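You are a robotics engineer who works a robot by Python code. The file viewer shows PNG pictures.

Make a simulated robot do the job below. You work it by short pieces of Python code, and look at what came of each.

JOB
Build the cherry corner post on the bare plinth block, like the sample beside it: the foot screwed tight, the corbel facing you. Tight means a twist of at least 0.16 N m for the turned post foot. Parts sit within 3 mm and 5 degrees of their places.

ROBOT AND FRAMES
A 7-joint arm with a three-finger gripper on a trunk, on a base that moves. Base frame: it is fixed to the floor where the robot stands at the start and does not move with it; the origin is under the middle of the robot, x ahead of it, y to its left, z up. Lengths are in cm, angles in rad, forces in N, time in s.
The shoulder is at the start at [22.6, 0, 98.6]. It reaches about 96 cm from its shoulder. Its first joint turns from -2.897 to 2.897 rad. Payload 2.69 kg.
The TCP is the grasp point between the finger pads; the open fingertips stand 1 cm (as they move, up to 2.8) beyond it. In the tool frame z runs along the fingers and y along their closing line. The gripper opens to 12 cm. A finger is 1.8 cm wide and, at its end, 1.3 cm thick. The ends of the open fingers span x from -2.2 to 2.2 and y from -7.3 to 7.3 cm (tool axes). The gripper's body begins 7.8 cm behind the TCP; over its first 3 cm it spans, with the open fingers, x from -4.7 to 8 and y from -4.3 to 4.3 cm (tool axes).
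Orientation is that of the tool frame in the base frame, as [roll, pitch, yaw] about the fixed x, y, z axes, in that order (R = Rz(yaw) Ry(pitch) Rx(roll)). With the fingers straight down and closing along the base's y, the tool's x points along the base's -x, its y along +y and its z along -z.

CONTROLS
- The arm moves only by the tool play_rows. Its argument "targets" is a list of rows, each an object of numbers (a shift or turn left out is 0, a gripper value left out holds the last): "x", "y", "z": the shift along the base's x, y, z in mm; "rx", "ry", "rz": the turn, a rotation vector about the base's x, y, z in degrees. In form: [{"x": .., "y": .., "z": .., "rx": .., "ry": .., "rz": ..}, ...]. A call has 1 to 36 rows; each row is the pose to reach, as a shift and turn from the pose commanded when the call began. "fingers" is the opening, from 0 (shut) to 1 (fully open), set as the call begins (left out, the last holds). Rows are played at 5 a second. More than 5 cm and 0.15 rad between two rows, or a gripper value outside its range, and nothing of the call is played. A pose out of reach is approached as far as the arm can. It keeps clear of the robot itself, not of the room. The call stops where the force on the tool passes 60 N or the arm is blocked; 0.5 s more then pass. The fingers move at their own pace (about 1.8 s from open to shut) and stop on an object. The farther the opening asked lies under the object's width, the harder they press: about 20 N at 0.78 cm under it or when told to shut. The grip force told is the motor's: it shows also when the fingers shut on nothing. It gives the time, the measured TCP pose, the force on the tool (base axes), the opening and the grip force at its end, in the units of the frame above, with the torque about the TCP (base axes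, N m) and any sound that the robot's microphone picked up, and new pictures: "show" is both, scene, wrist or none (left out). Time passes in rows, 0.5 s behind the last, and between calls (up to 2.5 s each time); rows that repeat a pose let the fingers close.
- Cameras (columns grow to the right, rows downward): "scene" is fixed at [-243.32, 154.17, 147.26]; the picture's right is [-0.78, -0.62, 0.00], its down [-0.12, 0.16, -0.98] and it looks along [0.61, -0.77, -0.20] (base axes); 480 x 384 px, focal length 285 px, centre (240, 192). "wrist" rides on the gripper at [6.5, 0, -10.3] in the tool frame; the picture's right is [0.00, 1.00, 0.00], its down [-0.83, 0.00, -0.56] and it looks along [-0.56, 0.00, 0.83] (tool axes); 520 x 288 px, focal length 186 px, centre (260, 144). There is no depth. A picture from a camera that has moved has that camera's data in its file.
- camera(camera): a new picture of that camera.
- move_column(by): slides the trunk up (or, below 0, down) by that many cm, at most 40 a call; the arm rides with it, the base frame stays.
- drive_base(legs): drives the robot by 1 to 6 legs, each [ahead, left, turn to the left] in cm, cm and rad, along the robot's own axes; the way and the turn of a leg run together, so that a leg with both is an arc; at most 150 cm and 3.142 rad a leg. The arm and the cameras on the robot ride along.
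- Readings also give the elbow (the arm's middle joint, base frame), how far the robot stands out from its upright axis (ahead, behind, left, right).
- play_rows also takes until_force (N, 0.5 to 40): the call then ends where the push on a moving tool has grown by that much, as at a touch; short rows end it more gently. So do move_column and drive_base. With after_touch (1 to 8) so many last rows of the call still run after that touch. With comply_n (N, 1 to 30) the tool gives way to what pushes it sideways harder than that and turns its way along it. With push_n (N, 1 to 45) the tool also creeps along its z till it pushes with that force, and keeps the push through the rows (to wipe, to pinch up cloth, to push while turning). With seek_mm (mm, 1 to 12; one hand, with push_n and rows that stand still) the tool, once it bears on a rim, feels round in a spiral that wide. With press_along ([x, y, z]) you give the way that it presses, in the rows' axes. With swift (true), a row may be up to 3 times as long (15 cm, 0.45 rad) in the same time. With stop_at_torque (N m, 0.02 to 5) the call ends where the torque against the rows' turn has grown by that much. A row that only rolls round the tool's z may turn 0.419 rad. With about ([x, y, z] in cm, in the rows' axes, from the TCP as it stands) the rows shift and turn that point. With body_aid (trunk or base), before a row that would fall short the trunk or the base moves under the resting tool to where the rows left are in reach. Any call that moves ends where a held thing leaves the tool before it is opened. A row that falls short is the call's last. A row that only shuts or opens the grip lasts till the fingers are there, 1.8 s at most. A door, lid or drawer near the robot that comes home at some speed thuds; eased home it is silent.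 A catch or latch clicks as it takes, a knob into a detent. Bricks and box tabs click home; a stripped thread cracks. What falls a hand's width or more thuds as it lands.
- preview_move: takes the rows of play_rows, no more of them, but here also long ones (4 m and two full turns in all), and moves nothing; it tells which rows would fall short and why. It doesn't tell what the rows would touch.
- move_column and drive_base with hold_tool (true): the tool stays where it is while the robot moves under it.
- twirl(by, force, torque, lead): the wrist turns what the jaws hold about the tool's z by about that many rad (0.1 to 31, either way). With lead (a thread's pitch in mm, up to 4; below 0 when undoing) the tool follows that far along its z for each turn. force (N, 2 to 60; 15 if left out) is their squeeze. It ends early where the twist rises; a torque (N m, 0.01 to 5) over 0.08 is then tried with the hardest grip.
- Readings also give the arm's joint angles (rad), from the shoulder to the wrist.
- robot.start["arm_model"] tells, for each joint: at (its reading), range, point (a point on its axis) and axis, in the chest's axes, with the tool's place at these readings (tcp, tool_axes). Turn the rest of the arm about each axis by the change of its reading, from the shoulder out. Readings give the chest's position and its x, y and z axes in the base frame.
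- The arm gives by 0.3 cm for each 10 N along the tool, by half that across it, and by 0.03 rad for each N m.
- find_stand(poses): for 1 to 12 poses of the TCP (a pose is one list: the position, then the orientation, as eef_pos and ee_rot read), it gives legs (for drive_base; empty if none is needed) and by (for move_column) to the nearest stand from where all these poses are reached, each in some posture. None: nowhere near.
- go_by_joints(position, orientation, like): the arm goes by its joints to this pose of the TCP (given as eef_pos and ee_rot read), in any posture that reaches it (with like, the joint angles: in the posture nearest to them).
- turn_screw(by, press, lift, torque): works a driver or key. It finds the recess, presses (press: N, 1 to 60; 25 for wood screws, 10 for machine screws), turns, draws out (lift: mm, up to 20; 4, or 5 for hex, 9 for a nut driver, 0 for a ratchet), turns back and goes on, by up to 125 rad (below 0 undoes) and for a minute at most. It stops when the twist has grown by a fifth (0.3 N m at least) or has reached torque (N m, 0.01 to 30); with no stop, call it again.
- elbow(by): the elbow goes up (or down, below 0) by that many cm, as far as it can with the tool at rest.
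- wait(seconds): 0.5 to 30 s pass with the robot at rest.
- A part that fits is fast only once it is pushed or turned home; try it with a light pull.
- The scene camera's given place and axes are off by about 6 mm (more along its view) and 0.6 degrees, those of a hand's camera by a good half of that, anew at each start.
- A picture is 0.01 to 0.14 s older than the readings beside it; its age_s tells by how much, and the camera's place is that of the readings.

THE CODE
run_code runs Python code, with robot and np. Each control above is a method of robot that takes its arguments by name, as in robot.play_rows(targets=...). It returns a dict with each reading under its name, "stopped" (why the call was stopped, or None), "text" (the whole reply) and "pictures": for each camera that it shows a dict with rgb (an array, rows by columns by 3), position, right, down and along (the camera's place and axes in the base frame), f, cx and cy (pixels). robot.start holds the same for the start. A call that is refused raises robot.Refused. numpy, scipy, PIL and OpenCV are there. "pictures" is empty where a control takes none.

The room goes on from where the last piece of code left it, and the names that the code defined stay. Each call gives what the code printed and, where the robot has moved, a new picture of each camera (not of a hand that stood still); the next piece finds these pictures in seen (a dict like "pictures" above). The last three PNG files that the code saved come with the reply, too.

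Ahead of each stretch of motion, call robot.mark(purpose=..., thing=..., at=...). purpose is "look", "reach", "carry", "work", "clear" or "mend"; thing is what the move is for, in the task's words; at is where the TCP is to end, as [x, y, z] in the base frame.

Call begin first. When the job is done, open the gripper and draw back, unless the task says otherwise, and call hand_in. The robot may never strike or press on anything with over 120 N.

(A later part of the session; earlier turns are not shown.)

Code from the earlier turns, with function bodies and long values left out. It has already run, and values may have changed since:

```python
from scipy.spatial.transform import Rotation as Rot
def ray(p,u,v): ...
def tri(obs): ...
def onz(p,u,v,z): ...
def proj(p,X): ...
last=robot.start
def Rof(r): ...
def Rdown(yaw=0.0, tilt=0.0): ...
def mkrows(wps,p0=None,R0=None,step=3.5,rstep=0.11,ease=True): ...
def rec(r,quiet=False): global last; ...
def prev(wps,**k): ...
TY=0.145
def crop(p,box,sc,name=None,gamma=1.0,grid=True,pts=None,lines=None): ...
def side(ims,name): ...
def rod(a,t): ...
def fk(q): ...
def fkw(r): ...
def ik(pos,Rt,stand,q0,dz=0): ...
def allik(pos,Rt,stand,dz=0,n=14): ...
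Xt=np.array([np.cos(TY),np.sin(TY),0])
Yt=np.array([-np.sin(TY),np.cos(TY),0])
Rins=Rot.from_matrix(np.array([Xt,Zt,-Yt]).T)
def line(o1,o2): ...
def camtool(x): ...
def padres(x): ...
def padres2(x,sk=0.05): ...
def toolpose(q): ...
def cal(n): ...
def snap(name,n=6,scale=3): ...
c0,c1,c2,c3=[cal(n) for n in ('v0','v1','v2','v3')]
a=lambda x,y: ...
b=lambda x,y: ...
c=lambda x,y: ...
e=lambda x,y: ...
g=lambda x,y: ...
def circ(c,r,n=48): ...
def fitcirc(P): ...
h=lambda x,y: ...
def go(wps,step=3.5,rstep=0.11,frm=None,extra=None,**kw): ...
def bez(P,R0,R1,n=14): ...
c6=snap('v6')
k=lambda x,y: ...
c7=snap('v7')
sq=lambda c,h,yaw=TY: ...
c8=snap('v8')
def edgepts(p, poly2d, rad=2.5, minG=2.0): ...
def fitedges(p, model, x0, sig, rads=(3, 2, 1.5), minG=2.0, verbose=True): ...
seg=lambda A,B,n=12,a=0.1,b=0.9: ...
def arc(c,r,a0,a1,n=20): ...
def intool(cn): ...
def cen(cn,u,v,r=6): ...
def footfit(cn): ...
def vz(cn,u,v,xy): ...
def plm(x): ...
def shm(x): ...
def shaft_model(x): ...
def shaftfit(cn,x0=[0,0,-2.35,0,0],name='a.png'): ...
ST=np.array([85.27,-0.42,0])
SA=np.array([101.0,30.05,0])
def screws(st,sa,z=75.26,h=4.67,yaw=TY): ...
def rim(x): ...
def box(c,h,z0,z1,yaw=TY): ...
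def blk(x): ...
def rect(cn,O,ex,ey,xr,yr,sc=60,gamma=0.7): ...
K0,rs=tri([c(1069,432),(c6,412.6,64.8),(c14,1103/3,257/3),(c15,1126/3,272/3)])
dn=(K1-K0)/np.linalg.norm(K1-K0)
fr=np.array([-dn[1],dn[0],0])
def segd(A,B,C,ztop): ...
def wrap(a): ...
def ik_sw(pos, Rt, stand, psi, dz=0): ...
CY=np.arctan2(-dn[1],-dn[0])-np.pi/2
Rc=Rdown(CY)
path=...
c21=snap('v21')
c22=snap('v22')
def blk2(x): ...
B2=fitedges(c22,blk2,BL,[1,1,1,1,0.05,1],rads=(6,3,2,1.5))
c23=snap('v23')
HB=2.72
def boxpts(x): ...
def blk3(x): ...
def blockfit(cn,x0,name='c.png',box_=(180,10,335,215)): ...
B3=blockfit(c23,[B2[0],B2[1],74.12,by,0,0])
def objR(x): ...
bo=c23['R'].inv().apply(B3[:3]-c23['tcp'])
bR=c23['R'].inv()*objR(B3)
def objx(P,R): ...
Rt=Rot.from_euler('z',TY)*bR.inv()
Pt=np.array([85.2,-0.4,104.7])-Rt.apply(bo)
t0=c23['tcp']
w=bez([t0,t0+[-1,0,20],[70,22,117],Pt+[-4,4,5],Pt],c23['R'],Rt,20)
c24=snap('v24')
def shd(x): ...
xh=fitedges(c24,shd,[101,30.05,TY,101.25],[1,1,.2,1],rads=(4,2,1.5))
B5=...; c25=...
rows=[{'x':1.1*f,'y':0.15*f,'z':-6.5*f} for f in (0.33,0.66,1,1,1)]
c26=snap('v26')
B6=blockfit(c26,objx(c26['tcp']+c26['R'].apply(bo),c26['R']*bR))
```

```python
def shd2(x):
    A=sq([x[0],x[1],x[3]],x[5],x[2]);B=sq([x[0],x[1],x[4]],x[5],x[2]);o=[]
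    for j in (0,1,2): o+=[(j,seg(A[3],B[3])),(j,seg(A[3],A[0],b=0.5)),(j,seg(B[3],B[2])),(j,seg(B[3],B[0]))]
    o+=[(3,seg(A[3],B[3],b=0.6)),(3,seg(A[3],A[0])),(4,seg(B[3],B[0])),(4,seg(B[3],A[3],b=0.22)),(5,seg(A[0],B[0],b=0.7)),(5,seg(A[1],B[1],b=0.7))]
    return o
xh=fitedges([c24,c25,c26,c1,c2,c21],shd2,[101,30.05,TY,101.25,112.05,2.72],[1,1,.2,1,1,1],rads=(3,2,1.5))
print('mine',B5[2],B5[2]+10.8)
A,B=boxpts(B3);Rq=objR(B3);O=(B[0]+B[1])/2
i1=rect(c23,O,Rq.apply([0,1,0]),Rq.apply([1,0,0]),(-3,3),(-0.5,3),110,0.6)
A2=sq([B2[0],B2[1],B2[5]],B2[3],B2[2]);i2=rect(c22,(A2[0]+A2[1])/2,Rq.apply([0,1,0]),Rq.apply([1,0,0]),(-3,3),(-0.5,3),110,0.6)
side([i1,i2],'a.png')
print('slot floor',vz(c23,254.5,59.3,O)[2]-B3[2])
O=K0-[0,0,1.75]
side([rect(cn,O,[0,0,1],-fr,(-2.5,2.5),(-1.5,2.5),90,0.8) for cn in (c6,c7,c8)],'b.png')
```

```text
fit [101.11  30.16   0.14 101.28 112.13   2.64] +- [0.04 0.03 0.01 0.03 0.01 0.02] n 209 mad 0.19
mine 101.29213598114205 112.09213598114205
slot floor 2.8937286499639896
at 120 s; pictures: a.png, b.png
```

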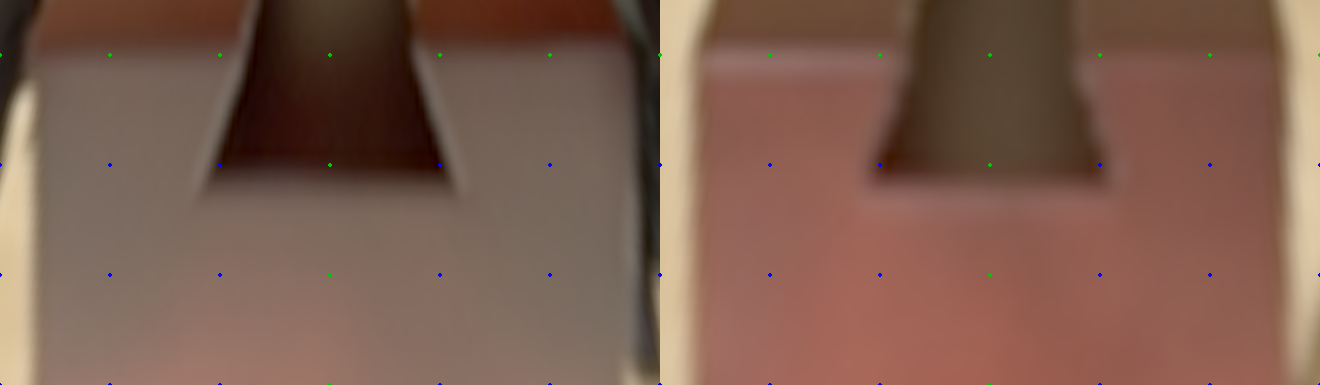

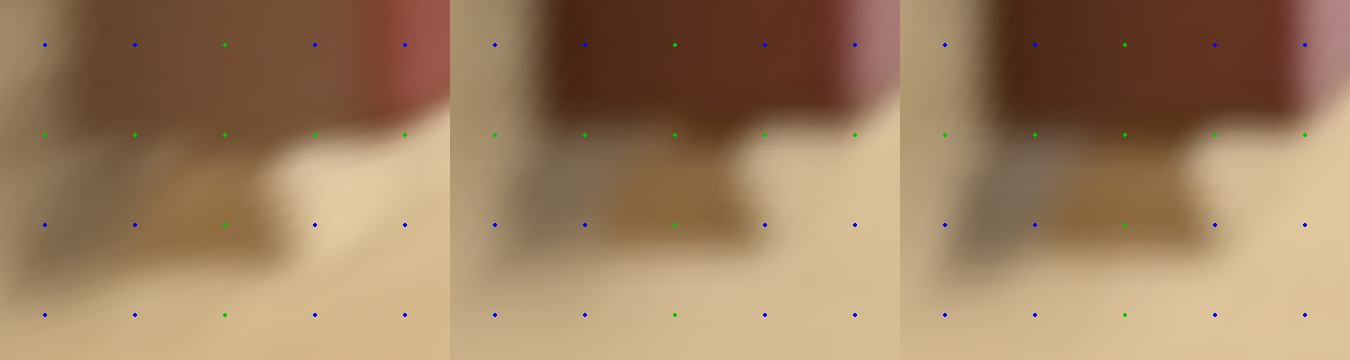

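```python
t0=c26['tcp'];R0=c26['R'];zt=R0.apply([0,0,1])
E=t0-zt*5-Xt*6.5
robot.mark(purpose='clear',thing='slotted head block',at=E.tolist())
b0={'x':-1.1,'y':-0.15,'z':6.5}
rows=[dict(b0),dict(b0),dict(b0)]
r2=mkrows(bez([t0,t0-zt*3-Xt*1.5,E],R0,Rdown(TY,0.3),6),p0=t0,R0=R0,step=2.2,rstep=0.1)
for r_ in r2:
    for k_ in b0:r_[k_]+=b0[k_]
rows+=r2
print(robot.preview_move(targets=rows)['text'])
rec(robot.play_rows(targets=rows,fingers=1.0))
c27=snap('v27');print(c27['tcp'])
def blk4(x):
    A,B=boxpts(x)
    return [(0,seg(A[0],A[1],a=0.03,b=0.97)),(0,seg(A[1],B[1])),(0,seg(A[0],B[0])),(0,seg(B[1],B[2])),(0,seg(B[2],B[3])),(0,seg(B[3],B[0])),(0,seg(B[0],B[1],a=0.04,b=0.3,n=6)),(0,seg(B[0],B[1],a=0.7,b=0.96,n=6))]
B7=fitedges(c27,blk4,B6,[1,1,1,.1,.02,.02],rads=(4,2,1.5));print(B7[3:].tolist())
```

```text
every row is in reach
clock: 122.6
eef_pos: [76.67, -1.59, 113.87]
ee_rot: [3.139, 0.301, -2.999]
wrist_force: [0.0, 0.7, 0.3]
ft_torque: [-0.03, -0.01, -0.01]
finger_gap: 12.01
finger_force: 0.1
joint angles: [1.333, 1.915, -0.923, 1.309, 1.798, -1.96, 0.026]
elbow: [42.07, -4.03, 112.94]
joints allow a turn about the tool's z of: [1.396, -2.967]
trunk travel left (down, up): [-56.4, 4.9]
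robot x, y, heading: [9.18, 27.99, -0.001]
stands out: [69.7, 30.6, 30.6, 38.4]
chest position: [21.91, 27.73, 98.7]
chest axes: [[1.0, -0.0056, 0.0001], [0.0056, 1.0, 0.0], [-0.0001, 0.0, 1.0]]
[ 76.64  -1.65 113.91]
fit [ 85.23  -0.4  101.36   0.15   0.    -0.01] +- [0.04 0.03 0.02 0.01 0.   0.  ] n 84 mad 0.2
[0.14620984024302078, 0.001401635832673805, -0.012926064689521313]
at 123 s; pictures: scene, wrist, v27.png
```

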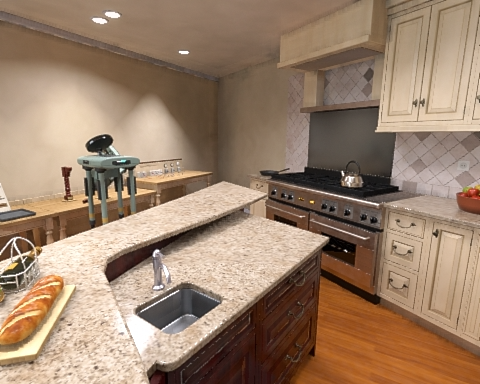

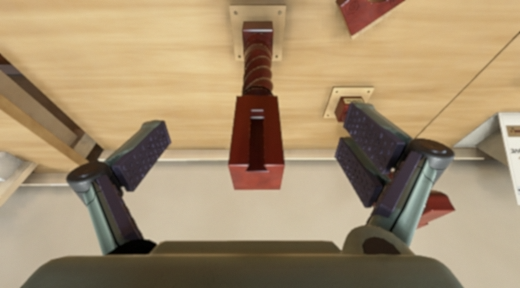

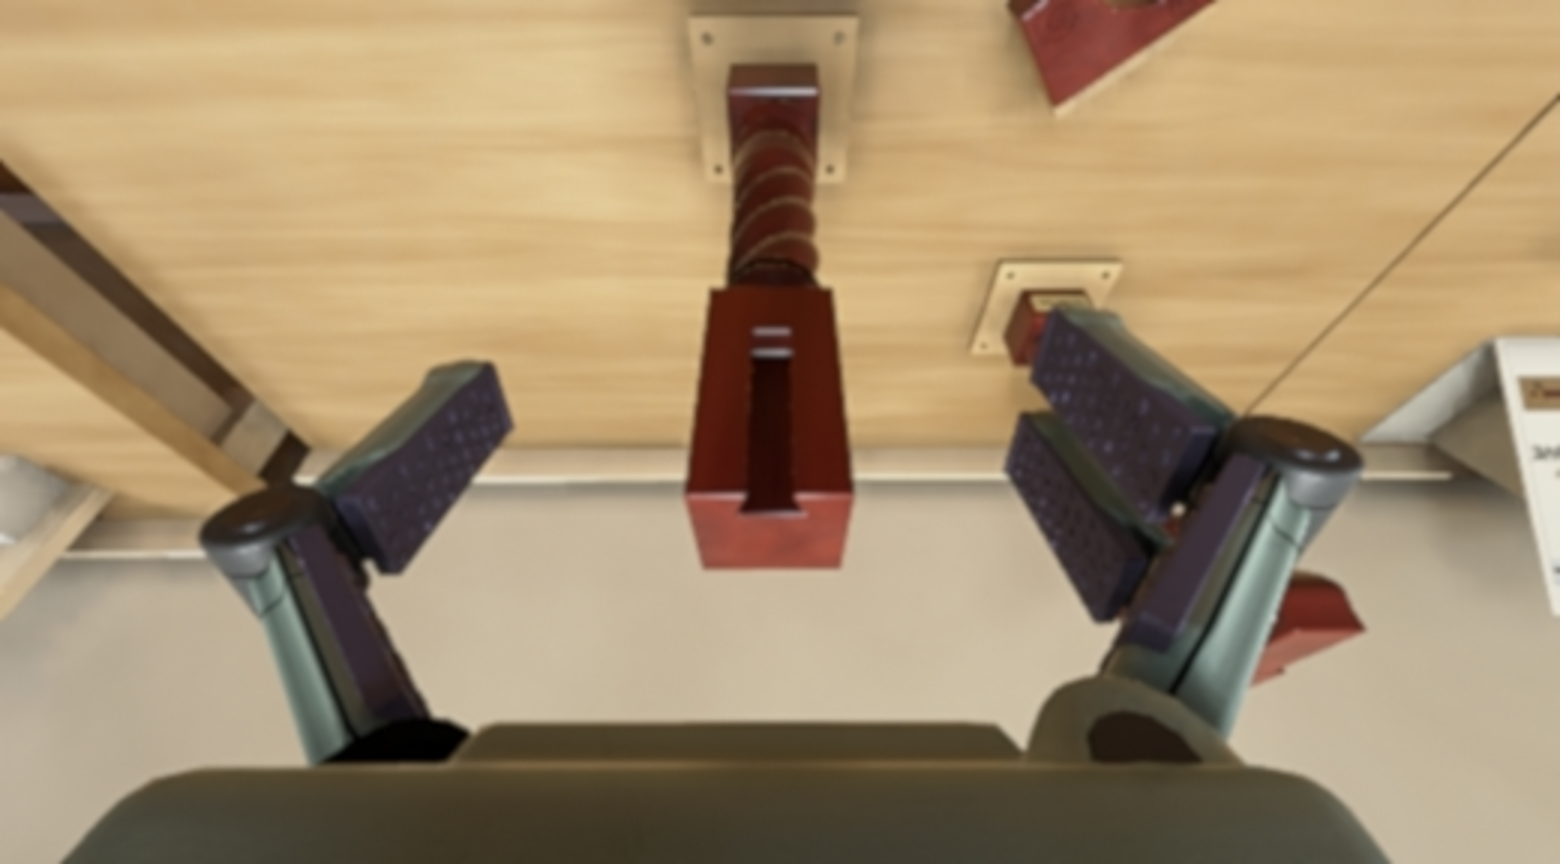

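```python
PC=K0+dn*5.23+fr*1.1;PC[2]=76.4;print(PC)
robot.mark(purpose='reach',thing='corbel',at=PC.tolist())
rec(robot.drive_base(legs=[[-2,28,0]]))
c28=snap('v28');print(c28['tcp'])
def prevl(wps):
    p0=np.array(last['eef_pos']);R0=Rof(last)
    rows=[dict(zip(['x','y','z','rx','ry','rz'],[float(v) for v in np.r_[(np.array(P)-p0)*10,np.degrees((R*R0.inv()).as_rotvec())]])) for P,R in wps]
    print(robot.preview_move(targets=rows)['text'])
prevl([(PC+[0,0,8],Rc),(PC,Rc)]+path[1:])
```

```text
[76.67 22.52 76.4 ]
clock: 125.4
eef_pos: [74.93, 26.24, 113.82]
ee_rot: [3.139, 0.296, -3.001]
wrist_force: [-0.2, 0.0, -0.8]
ft_torque: [0.03, 0.03, 0.03]
finger_gap: 12.01
finger_force: 0.0
joint angles: [1.333, 1.915, -0.923, 1.307, 1.798, -1.962, 0.024]
elbow: [40.92, 23.74, 113.12]
trunk travel left (down, up): [-56.4, 4.9]
robot x, y, heading: [7.97, 55.92, -0.007]
stands out: [69.7, 30.6, 30.6, 38.4]
chest position: [20.19, 55.67, 98.71]
chest axes: [[1.0, -0.0056, -0.0004], [0.0056, 1.0, 0.0001], [0.0004, -0.0001, 1.0]]
[ 74.93  26.26 113.86]
every row is in reach
at 125 s; pictures: scene, wrist, v28.png
```

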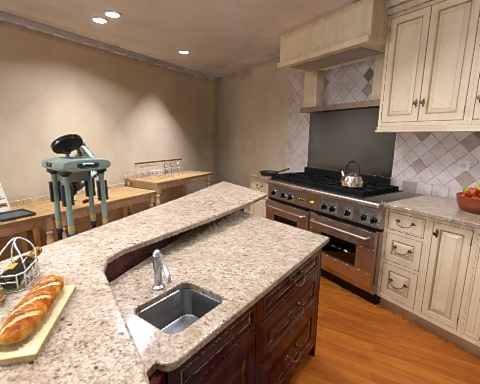

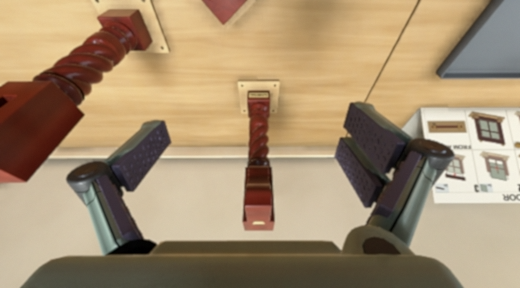

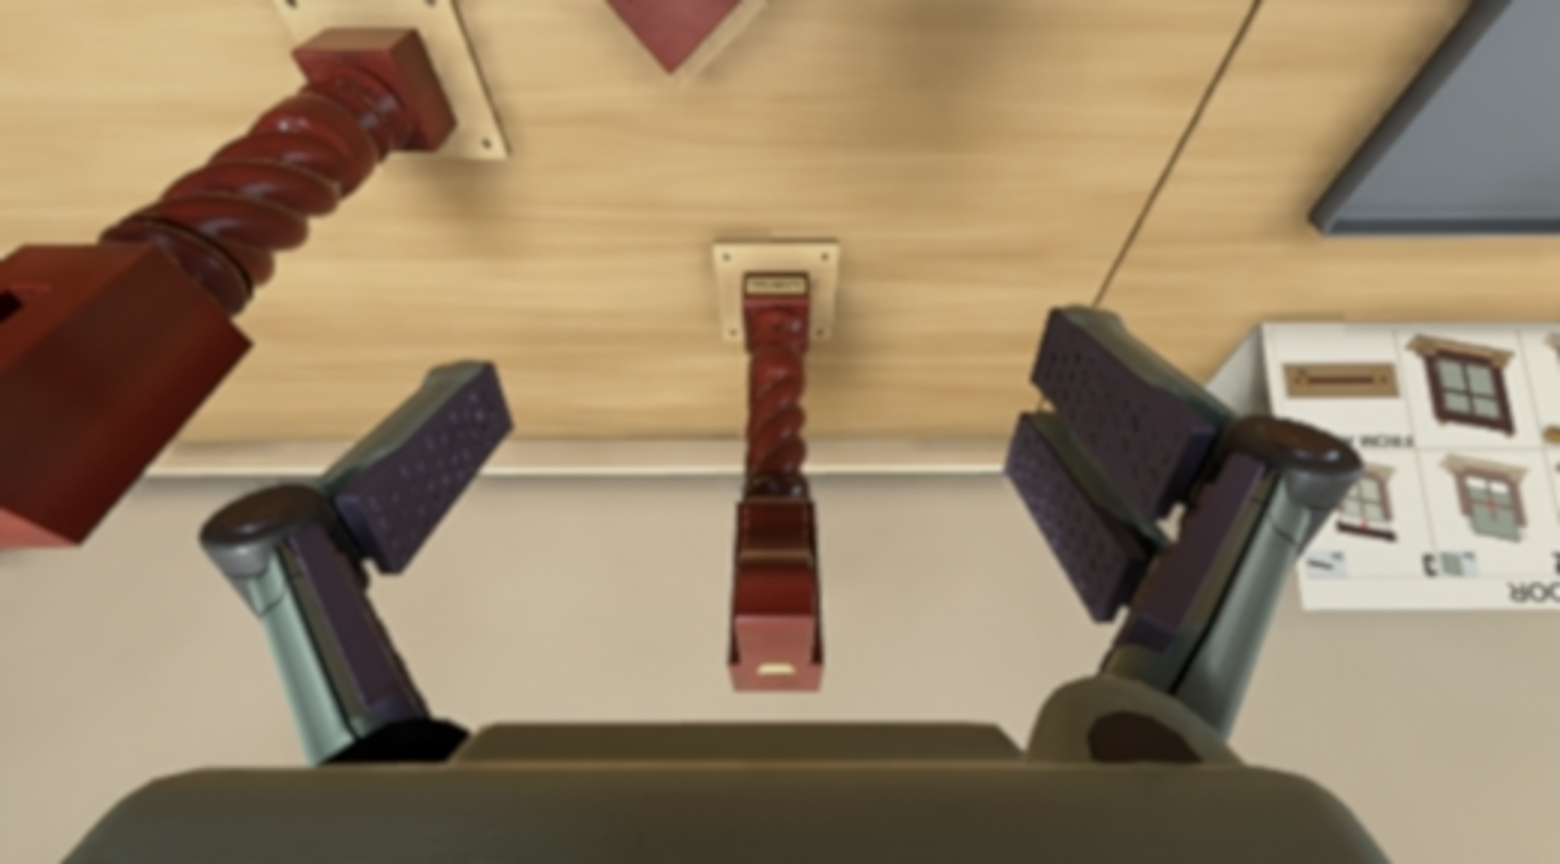

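```python
w=[(PC+[0,0,5],Rc)]
prev(w,rstep=0.13)
go(w,rstep=0.13,frm=c28)
c29=snap('v29');print(c29['tcp'])
rect(c29,K0,fr,dn,(-2.5,8),(-1.5,12),70).save('a.png')
```

```text
every row is in reach
clock: 130.1
eef_pos: [76.48, 22.58, 81.37]
ee_rot: [-3.14, 0.0, 0.832]
wrist_force: [0.2, 0.9, -1.3]
ft_torque: [0.0, 0.0, 0.02]
finger_gap: 12.01
finger_force: 0.2
joint angles: [1.372, 1.682, -1.531, 1.506, 1.681, -1.618, 2.442]
elbow: [40.38, 21.25, 102.73]
joints allow a turn about the tool's z of: [0.524, -5.411]
trunk travel left (down, up): [-56.4, 4.9]
robot x, y, heading: [7.96, 55.95, -0.007]
stands out: [76.5, 30.6, 30.6, 41.1]
chest position: [20.15, 55.71, 98.7]
chest axes: [[1.0, -0.0056, 0.0001], [0.0056, 1.0, 0.0], [-0.0001, 0.0, 1.0]]
[76.55 22.58 81.34]
at 130 s; pictures: scene, wrist, v29.png, a.png
```

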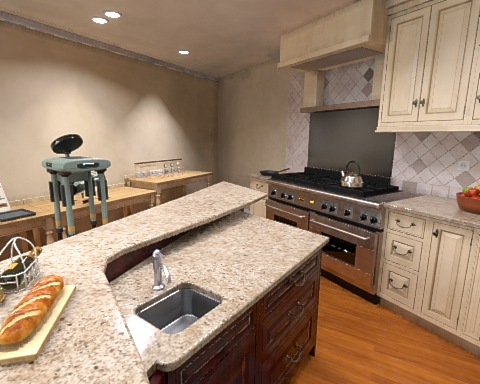

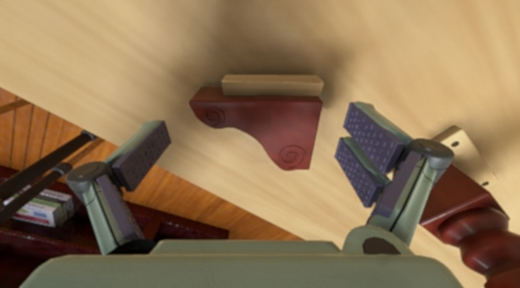

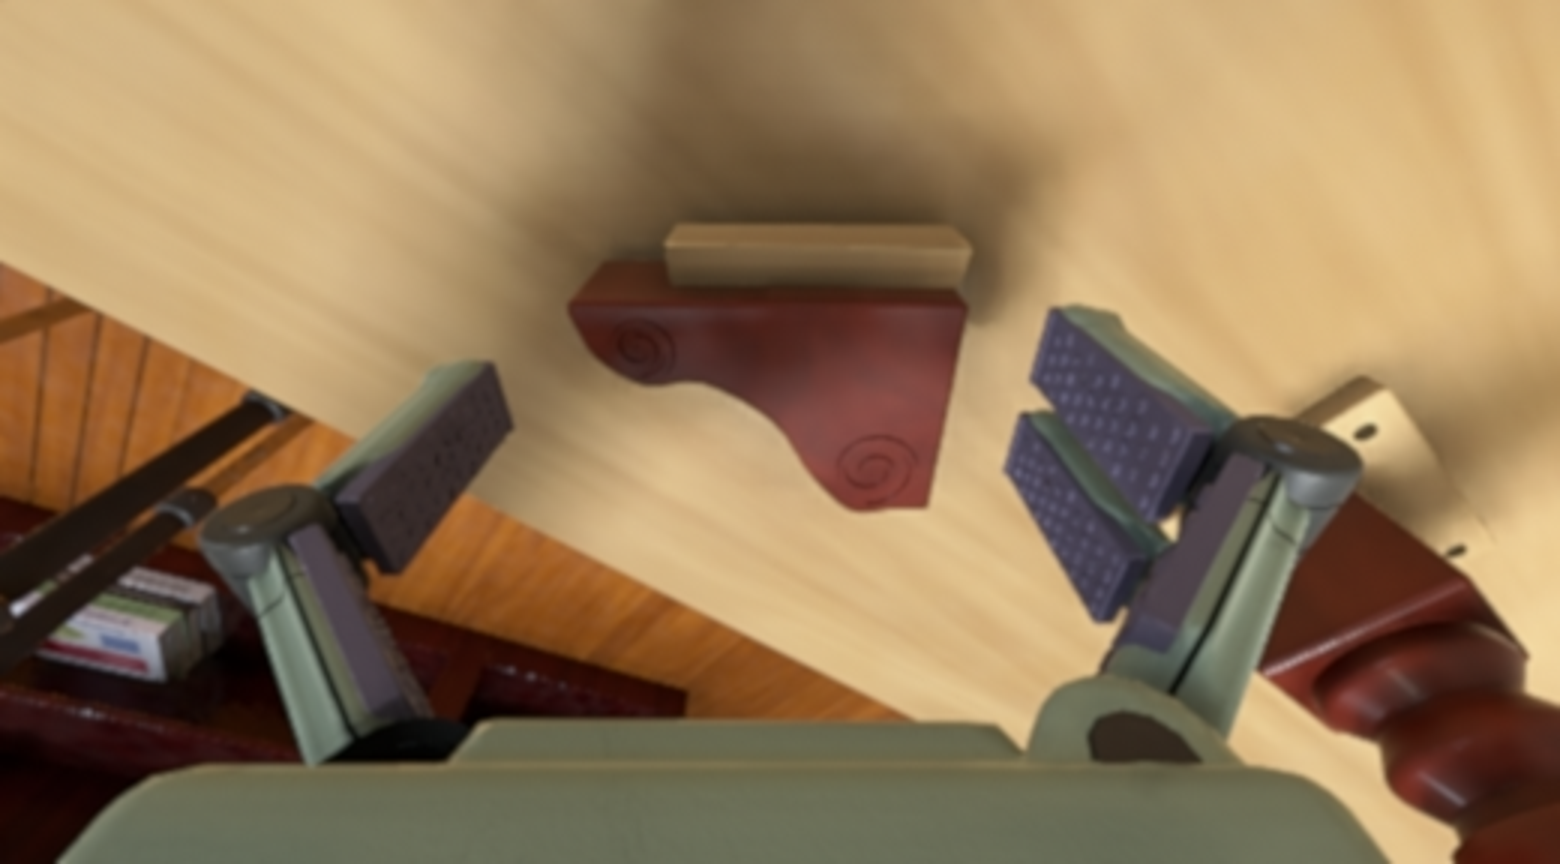

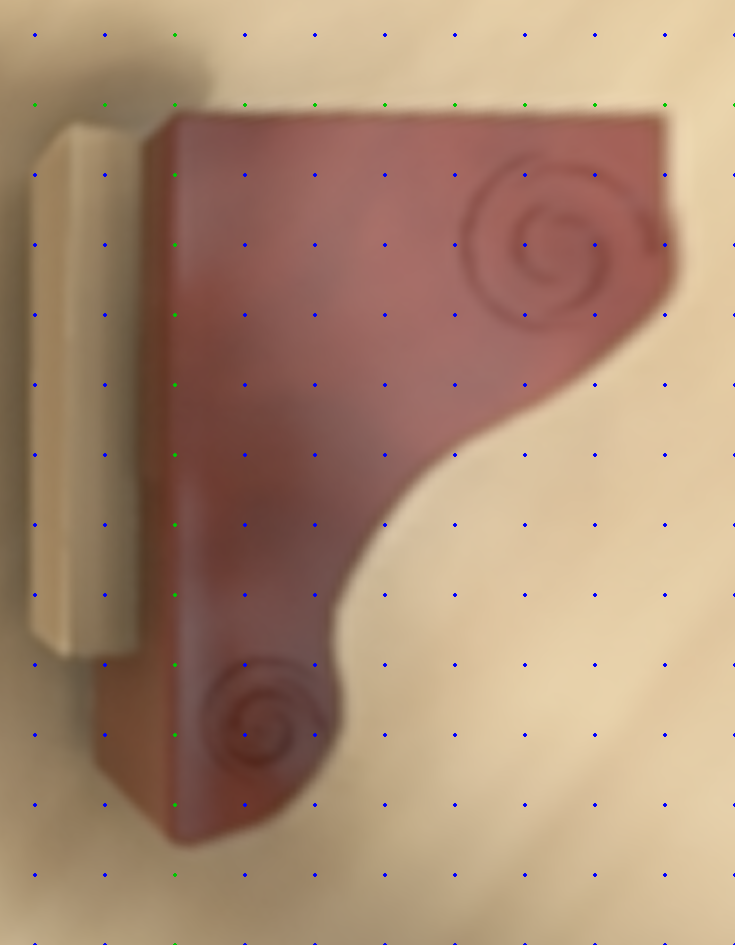

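```python
prof=np.array([(6.9,2.95),(6.3,3.52),(5.7,4.0),(5.0,4.4),(4.3,4.75),(3.7,5.15),(3.1,5.85),(2.6,6.6),(2.3,7.35)])
prof2=np.array([(2.3,9.1),(2.0,9.6),(1.6,10.05),(1.2,10.3),(0.7,10.47)])
def dens(P,n=3):
    t=np.linspace(0,len(P)-1,(len(P)-1)*n+1);return np.c_[np.interp(t,range(len(P)),P[:,0]),np.interp(t,range(len(P)),P[:,1])]
def corb_edges(sh,full=True):
    T_,kd,kw,kr,kl,W_,H_=sh;h_=T_/2
    E=[seg([0,0,-h_],[-W_,0,-h_]),seg([-W_,0,-h_],[-W_,-1.3,-h_],5,0.2),seg([0,-8.6,h_],[0,-H_,h_],6),seg([kd,0,kw],[kd,-kl,kw]),seg([kd,0,-kw],[kd,-kl,-kw]),seg([0,0,-kr],[0,-kl,-kr]),
       seg([0,-kl,-kr],[kd,-kl,-kw],5,0.15,0.85),seg([kd,-kl,-kw],[kd,-kl,kw],5,0.2,0.8),seg([0,-H_,-h_],[0,-H_,h_],6),seg([kd,0,-kw],[kd,0,kw],5,0.2,0.8),seg([0,0,-h_],[0,-H_,-h_])]
    for P in (prof,prof2):
        D=dens(P);E.append(np.c_[-D[:,0],-(D[:,1]-0.1),-h_+0*D[:,0]])
    return E
def cm0(x):
    R=Rdown(x[3]);return [(0,R.apply(L)+x[:3]) for L in corb_edges(x[4:])]
x0=np.r_[K0+0.1*dn-[0,0,1.75],CY,3.5,1.2,1.0,0.55,7.9,7.0,10.45]
XK=fitedges(c29,cm0,x0,[1,1,0.03,.1,.1,.2,.15,.15,.3,.3,.3]);print(XK.round(3).tolist())
crop(c29,(180,65,335,180),9,'a.png',0.7,lines=[proj(c29,L) for j,L in cm0(XK)])
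Rc=Rdown(XK[3]);PC=XK[:3]+Rc.apply([-1.0,-5.25,0]);PC[2]=76.3;print(PC)
go([(PC+[0,0,3],Rc),(PC,Rc)],step=1.5,frm=c29)
c30=snap('v30');print(c30['tcp'])
XK2=fitedges(c30,cm0,XK,[1,1,0.05,.1,.05,.1,.1,.1,.05,.05,.05]);print(XK2.round(3).tolist())
print('corbel origin in tool',c30['R'].inv().apply(XK2[:3]-c30['tcp']),'tip',c30['R'].inv().apply(XK2[:3]+Rdown(XK2[3]).apply([0,-10.45,0])-c30['tcp']))
crop(c30,(150,75,375,230),6,'b.png',0.7,lines=[proj(c30,L) for j,L in cm0(XK2)]);
```

```text
fit [81.23 19.9  75.87 -2.31  3.66  1.32  1.06  0.35  7.96  7.04 10.46] +- [0.01 0.02 0.04 0.   0.06 0.02 0.04 0.05 0.02 0.03 0.03] n 129 mad 0.11
[81.231, 19.9, 75.873, -2.311, 3.663, 1.322, 1.062, 0.346, 7.959, 7.042, 10.458]
[76.68 22.7  76.3 ]
clock: 131.6
eef_pos: [76.7, 22.7, 76.38]
ee_rot: [-3.14, 0.0, 0.832]
wrist_force: [-0.3, -0.4, -0.1]
ft_torque: [0.0, 0.01, -0.01]
finger_gap: 12.01
finger_force: 0.0
joint angles: [1.37, 1.62, -1.593, 1.52, 1.623, -1.553, 2.452]
elbow: [40.85, 21.21, 100.29]
joints allow a turn about the tool's z of: [0.524, -5.411]
trunk travel left (down, up): [-56.4, 4.9]
robot x, y, heading: [7.96, 55.95, -0.007]
stands out: [76.7, 30.6, 30.6, 41.0]
chest position: [20.15, 55.71, 98.73]
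chest axes: [[1.0, -0.0056, 0.0], [0.0056, 1.0, 0.0], [0.0, 0.0, 1.0]]
[76.7  22.73 76.35]
fit [81.23 19.8  75.87 -2.31  3.67  1.32  1.11  0.53  7.97  7.07 10.47] +- [0.01 0.01 0.02 0.   0.03 0.01 0.01 0.03 0.01 0.03 0.02] n 129 mad 0.19
[81.226, 19.804, 75.869, -2.313, 3.665, 1.316, 1.115, 0.532, 7.968, 7.066, 10.475]
corbel origin in tool [0.89 5.32 0.47] tip [ 0.93 -5.13  0.49]
at 132 s; pictures: scene, wrist, a.png, v30.png, b.png
```

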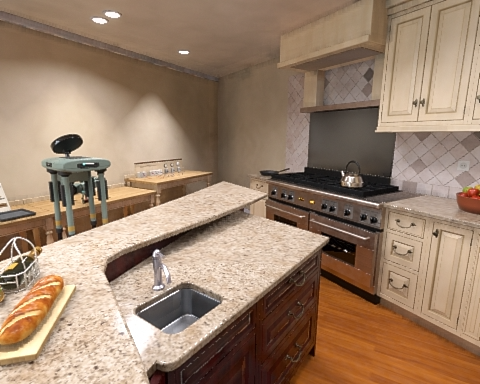

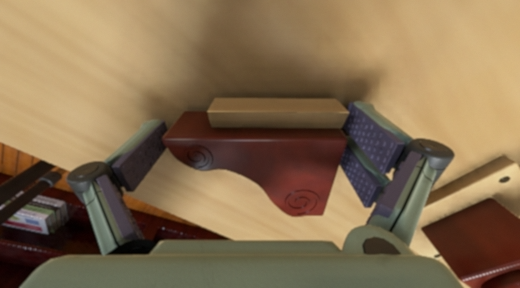

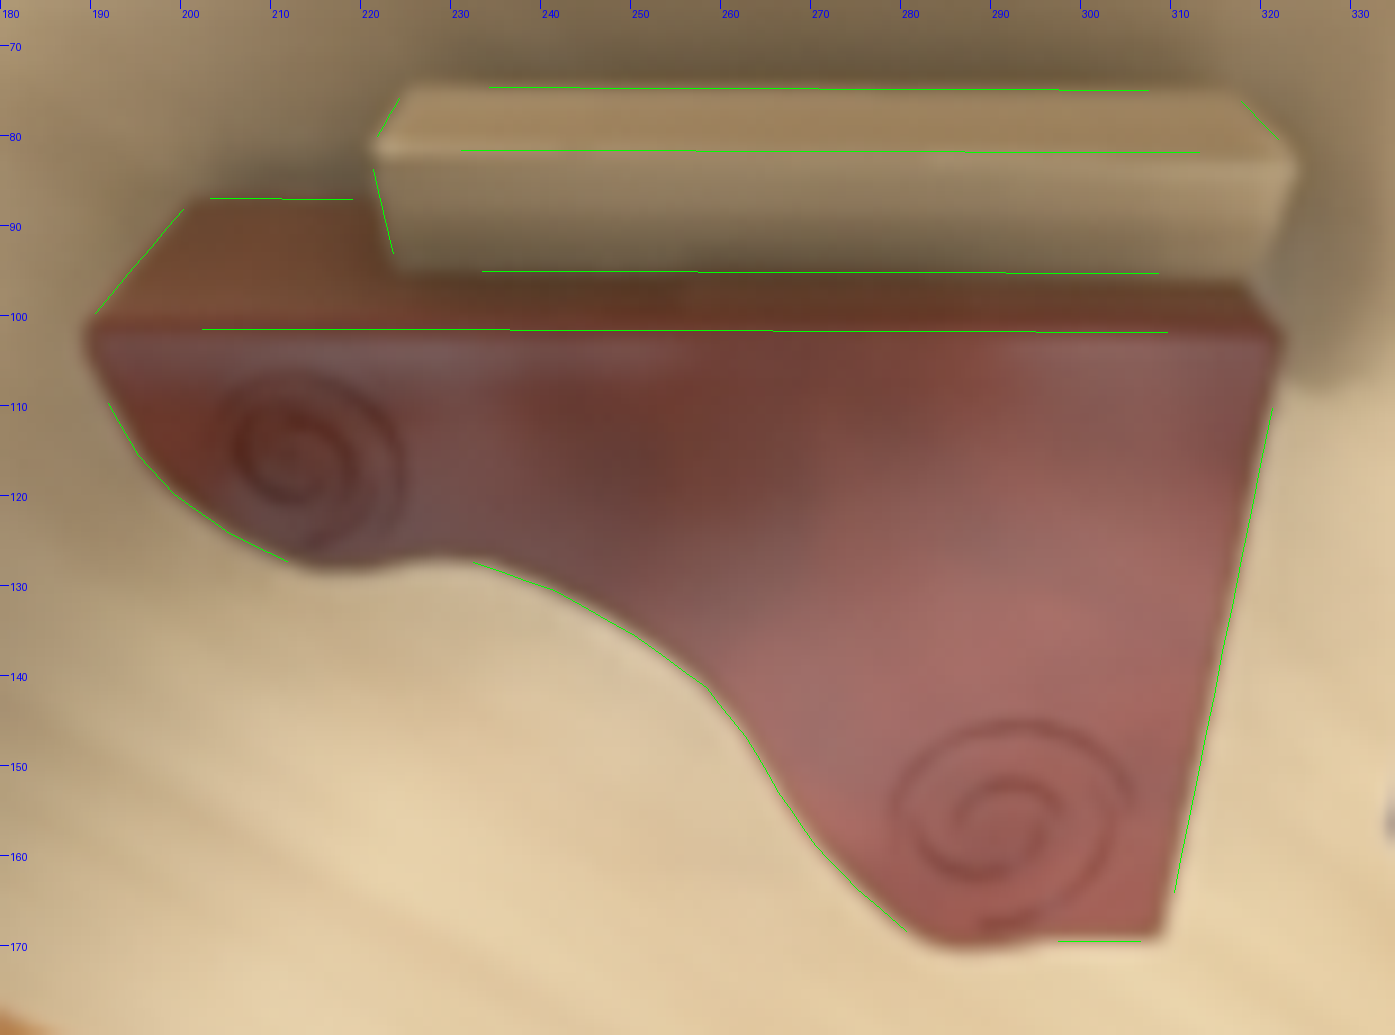

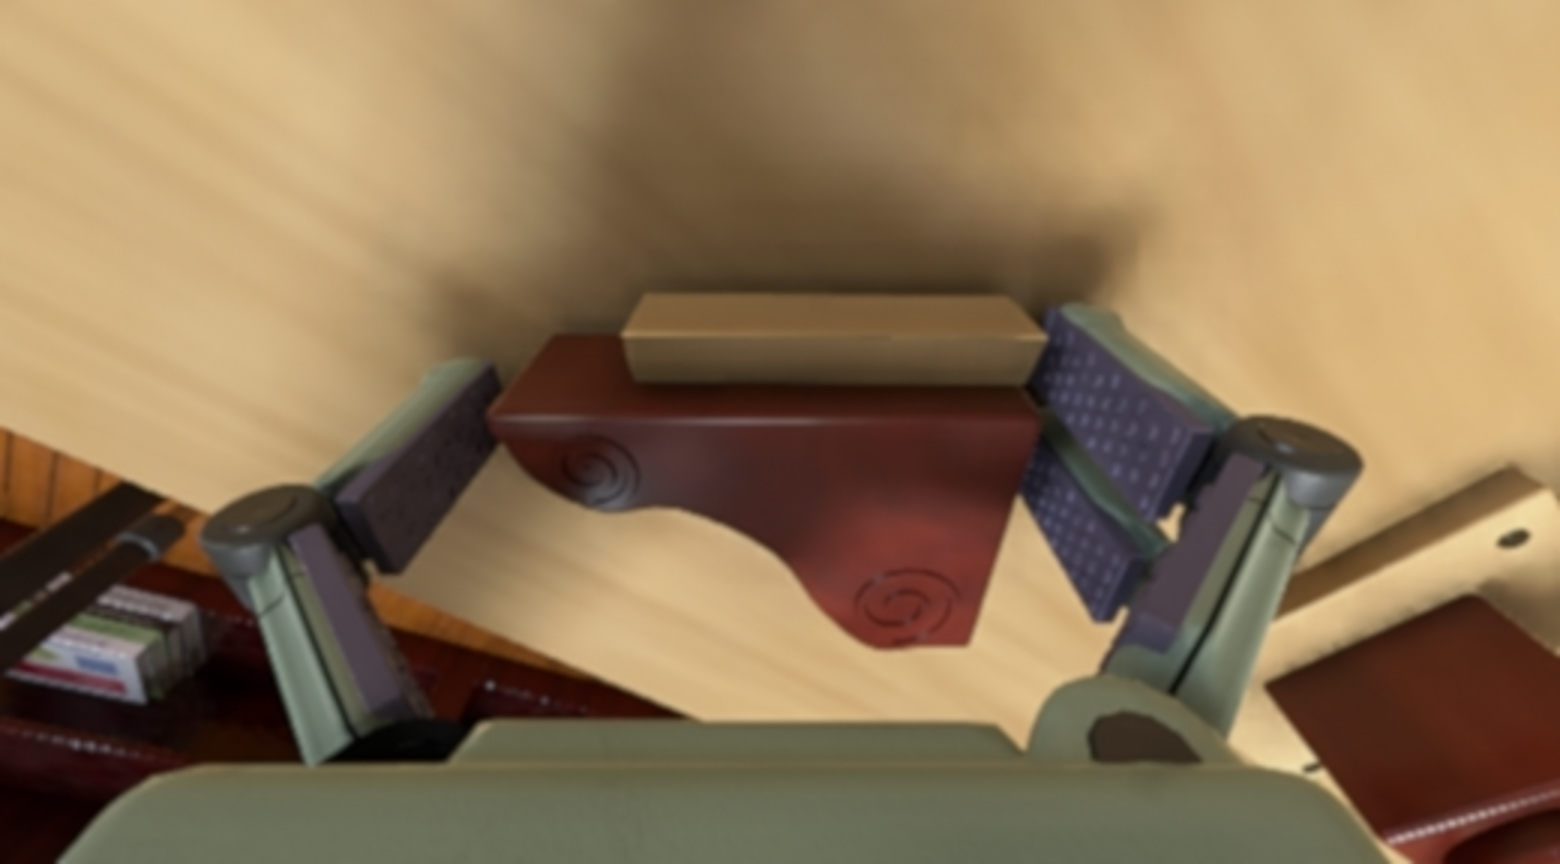

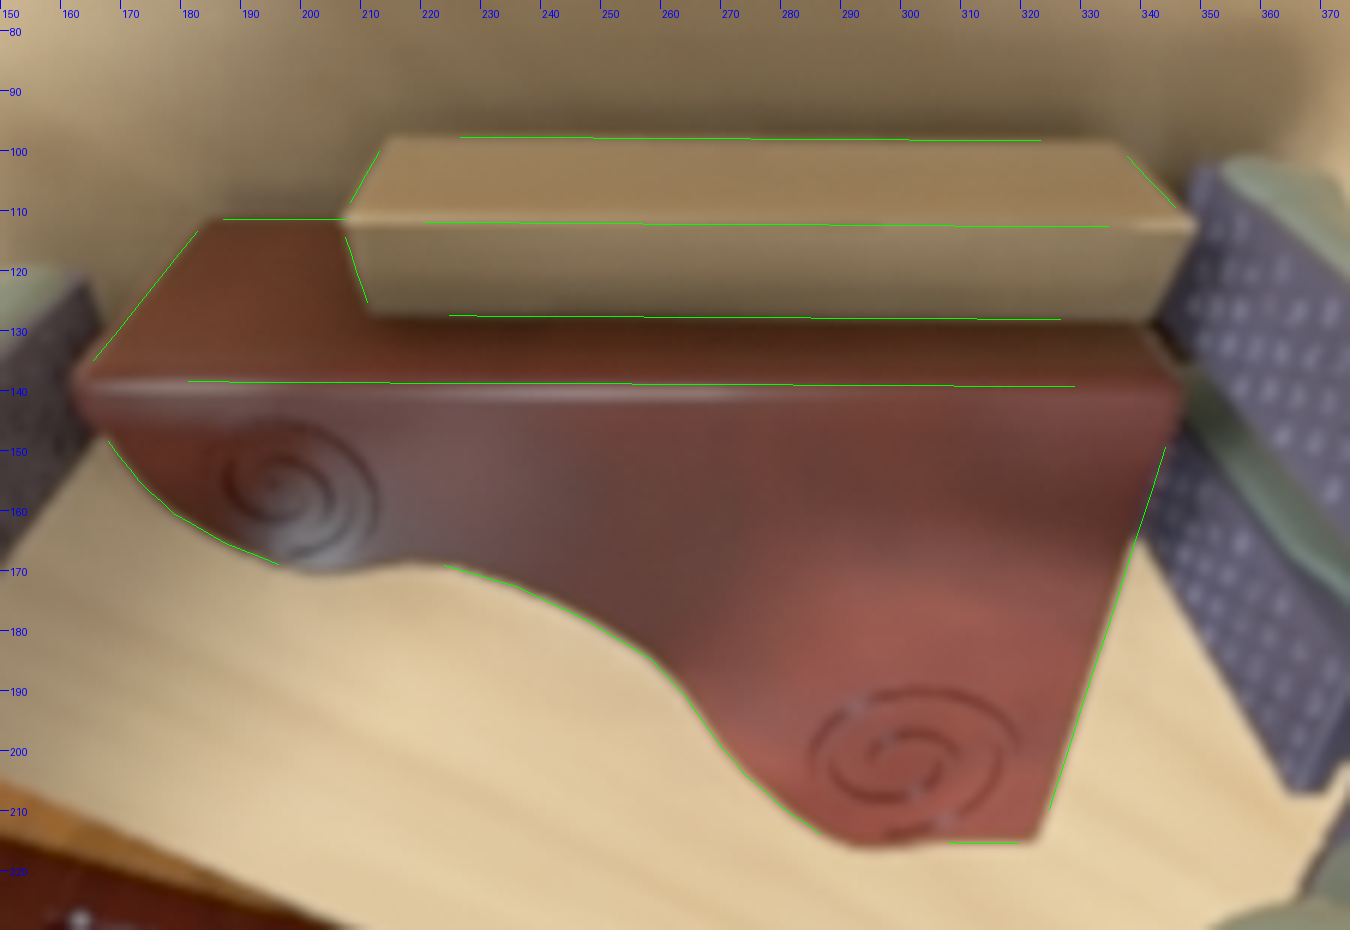

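```python
rec(robot.play_rows(targets=[{}],fingers=0.0))
c31=snap('v31');print(c31['tcp'])
SHP=XK2[4:].copy()
def cm1(x):
    R=Rot.from_rotvec(x[3:6]);return [(0,R.apply(L)+x[:3]) for L in corb_edges(SHP)]
def corbfit(cn,x0,name='b.png',rads=(4,2,1.5)):
    q=intool(cn);x=fitedges(q,cm1,x0,[1,1,1,.2,.2,.2],rads=rads);print('   rot deg',np.degrees(x[3:]),'tip',Rot.from_rotvec(x[3:]).apply([0,-10.45,0])+x[:3])
    if name:crop(q,(120,70,400,235),5,name,0.7,lines=[proj(q,L) for j,L in cm1(x)])
    return x
k30=corbfit(c30,[0.89,5.3,0.47,0,0,0],None)
k31=corbfit(c31,k30)
```

```text
clock: 132.8
eef_pos: [76.68, 22.71, 76.41]
ee_rot: [3.139, 0.002, 0.835]
wrist_force: [0.0, 0.1, 0.9]
mean force: [0.25, -0.01, 0.31]
ft_torque: [0.11, 0.08, 0.02]
finger_gap: 10.6
finger_force: 20.3
joint angles: [1.372, 1.621, -1.593, 1.525, 1.618, -1.55, 2.456]
elbow: [40.7, 21.27, 100.57]
joints allow a turn about the tool's z of: [0.524, -5.411]
trunk travel left (down, up): [-56.4, 4.9]
robot x, y, heading: [7.96, 55.95, -0.007]
stands out: [76.1, 30.6, 30.6, 40.9]
chest position: [20.15, 55.71, 98.73]
chest axes: [[1.0, -0.0056, 0.0], [0.0056, 1.0, 0.0], [0.0, 0.0, 1.0]]
[76.7  22.68 76.38]
fit [0.88 5.33 0.48 0.   0.   0.01] +- [0.01 0.01 0.02 0.   0.   0.  ] n 129 mad 0.19
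   rot deg [0.08 0.17 0.39] tip [ 0.95 -5.12  0.46]
fit [ 0.89  5.25  0.44 -0.    0.01  0.  ] +- [0.01 0.01 0.02 0.   0.   0.  ] n 123 mad 0.13
   rot deg [-0.05  0.51  0.11] tip [ 0.91 -5.2   0.45]
at 133 s; pictures: scene, wrist, v31.png, b.png
```

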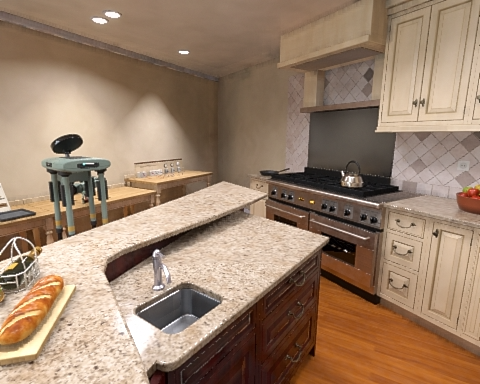

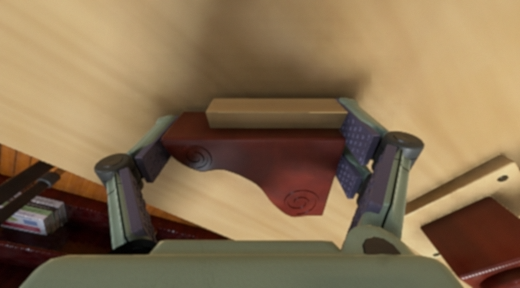

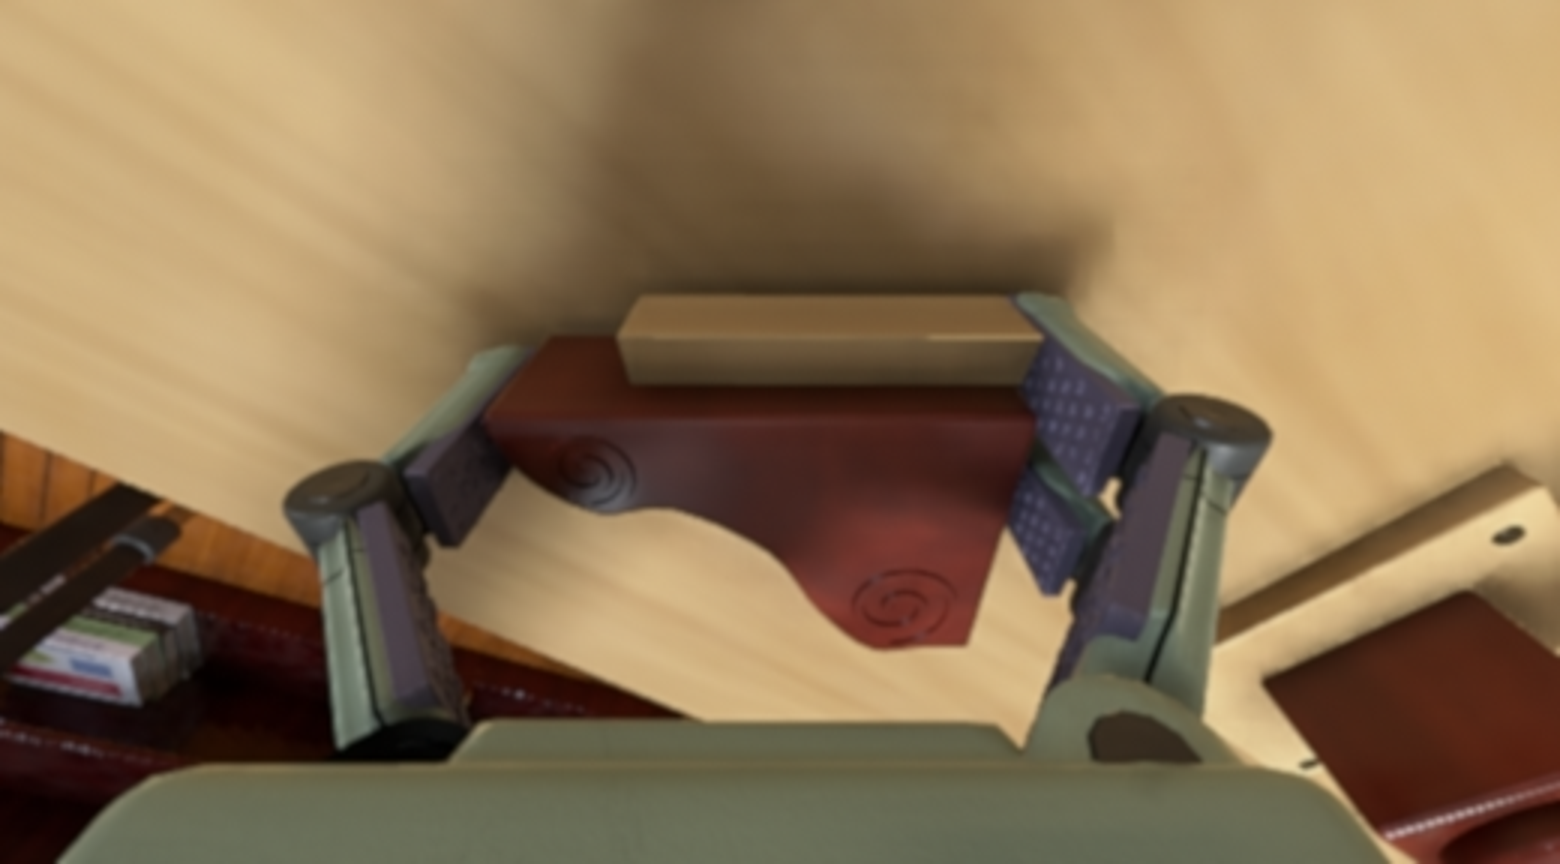

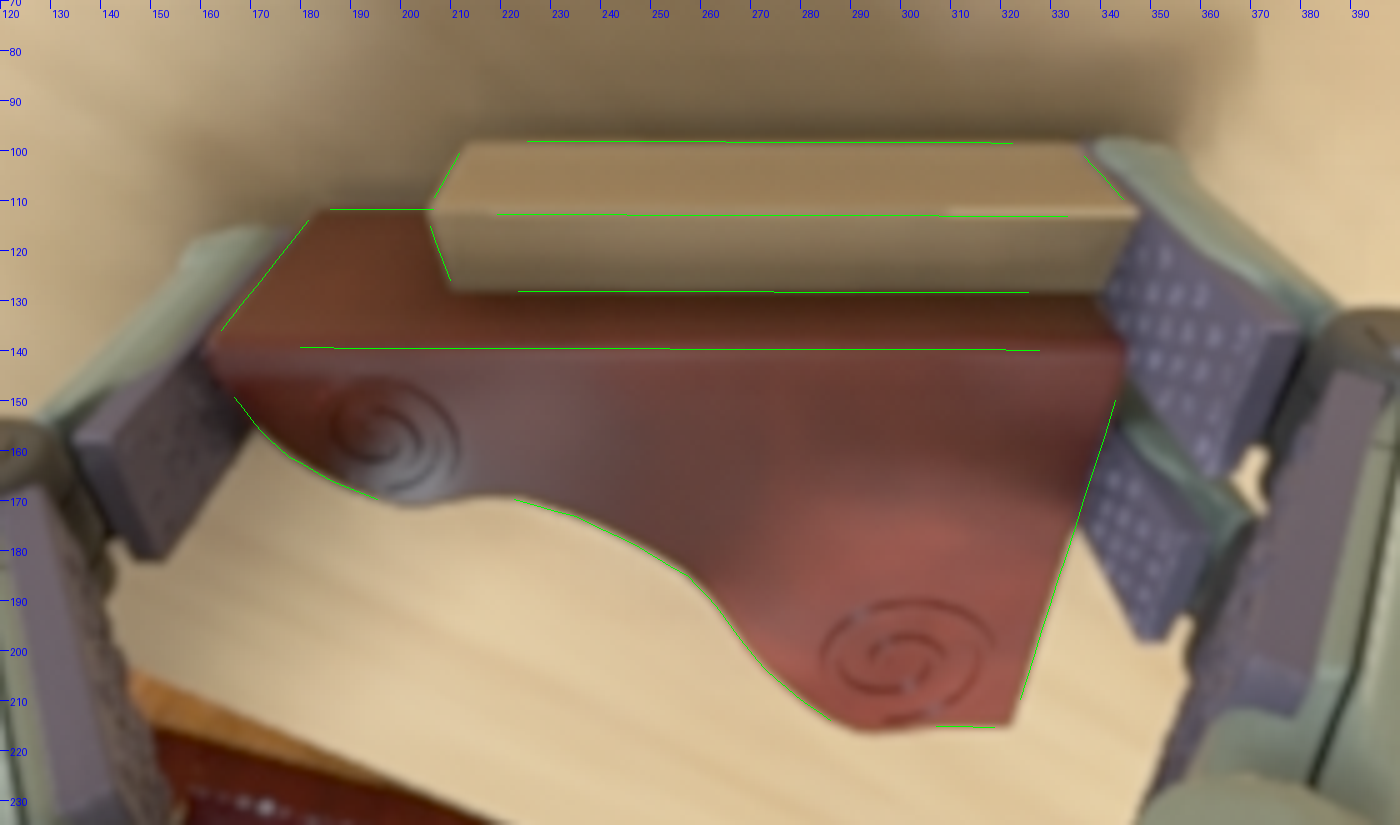

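```python
SLOT=np.array([85.2,-0.43,112.1])-2.72*Xt
ko=k31[:3];kR=Rot.from_rotvec(k31[3:])
Rt=Rins*kR.inv();Pt=SLOT-1.0*Xt+[0,0,7.97+0.8]-Rt.apply(ko);Pend=SLOT-Rt.apply(ko);print(Pt,Pend)
robot.mark(purpose='carry',thing='corbel',at=Pend.tolist())
go([(c31['tcp']+[0,0,3],c31['R'])],step=1.5,frm=c31)
c32=snap('v32');k32=corbfit(c32,k31)
ko=k32[:3];kR=Rot.from_rotvec(k32[3:])
Rt=Rins*kR.inv();Pt=SLOT-1.0*Xt+[0,0,7.97+0.8]-Rt.apply(ko)
t0=c32['tcp']
w=bez([t0,t0+[-1,-1,18],Pt-9*Xt+6*Yt+[0,0,-1],Pt],c32['R'],Rt,24)
hp=np.array([[x,y,z] for x in (-4.7,2,8.5) for y in (-5,0,5) for z in (-7.8,-11,-14)]+[[x,y,z] for x in (-5,5) for y in (-5,5) for z in (-20,-28)]+[[x,y,z] for x in (-6.2,2.3) for y in (-7.5,0,7.5) for z in (-4,2.3)])
def bd(P,c,lo,hi):
    d=P-c;q=np.c_[d@Xt,d@Yt,P[:,2]];return np.linalg.norm(np.maximum(np.maximum(np.array(lo)-q,q-np.array(hi)),0),axis=1).min()
for P,R in w[1::2]:
    H=R.apply(hp)+P;print(P,round(bd(H,SA,[-10,-3,74],[3,3,112.2]),1),round(bd(H,ST,[-2.8,-2.8,74],[2.8,2.8,112.2]),1),round(H[:,2].min(),1))
prev(w,step=2.5,rstep=0.12);print(len(mkrows(w,step=2.5,rstep=0.12)))
```

```text
[ 80.57  -0.65 115.63] [ 81.56  -0.51 106.86]
clock: 133.9
eef_pos: [76.62, 22.75, 79.46]
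ee_rot: [3.135, 0.001, 0.834]
wrist_force: [-0.6, -0.5, -0.9]
ft_torque: [0.05, -0.02, 0.06]
finger_gap: 10.6
finger_force: 19.7
joint angles: [1.372, 1.667, -1.562, 1.518, 1.66, -1.581, 2.452]
elbow: [40.42, 21.4, 102.24]
joints allow a turn about the tool's z of: [0.524, -5.411]
trunk travel left (down, up): [-56.4, 4.9]
robot x, y, heading: [7.96, 55.95, -0.007]
stands out: [76.2, 30.6, 30.6, 41.0]
chest position: [20.16, 55.7, 98.7]
chest axes: [[1.0, -0.0056, -0.0001], [0.0056, 1.0, 0.0], [0.0001, 0.0, 1.0]]
fit [0.88 5.25 0.45 0.   0.01 0.  ] +- [0.01 0.01 0.02 0.   0.   0.  ] n 125 mad 0.16
   rot deg [0.06 0.42 0.16] tip [ 0.91 -5.2   0.44]
[76.34 22.1  83.95] 5.9 11.3 81.4
[75.93 20.93 88.33] 6.7 10.4 85.1
[75.48 19.27 92.58] 7.7 9.4 88.4
[75.06 17.22 96.62] 8.9 8.8 91.3
[ 74.74  14.89 100.42] 10.1 8.2 94.1
[ 74.58  12.38 103.92] 11.3 5.9 96.7
[ 74.64   9.79 107.07] 12.4 4.2 99.3
[ 74.99   7.24 109.81] 12.4 4.6 101.8
[ 75.7    4.81 112.08] 12.0 3.9 104.1
[ 76.82   2.62 113.85] 11.7 3.1 106.1
[ 78.42   0.76 115.05] 11.7 1.6 107.5
[ 80.57  -0.65 115.62] 9.5 0.0 108.1
every row is in reach
22
at 134 s; pictures: scene, wrist, v32.png, b.png
```

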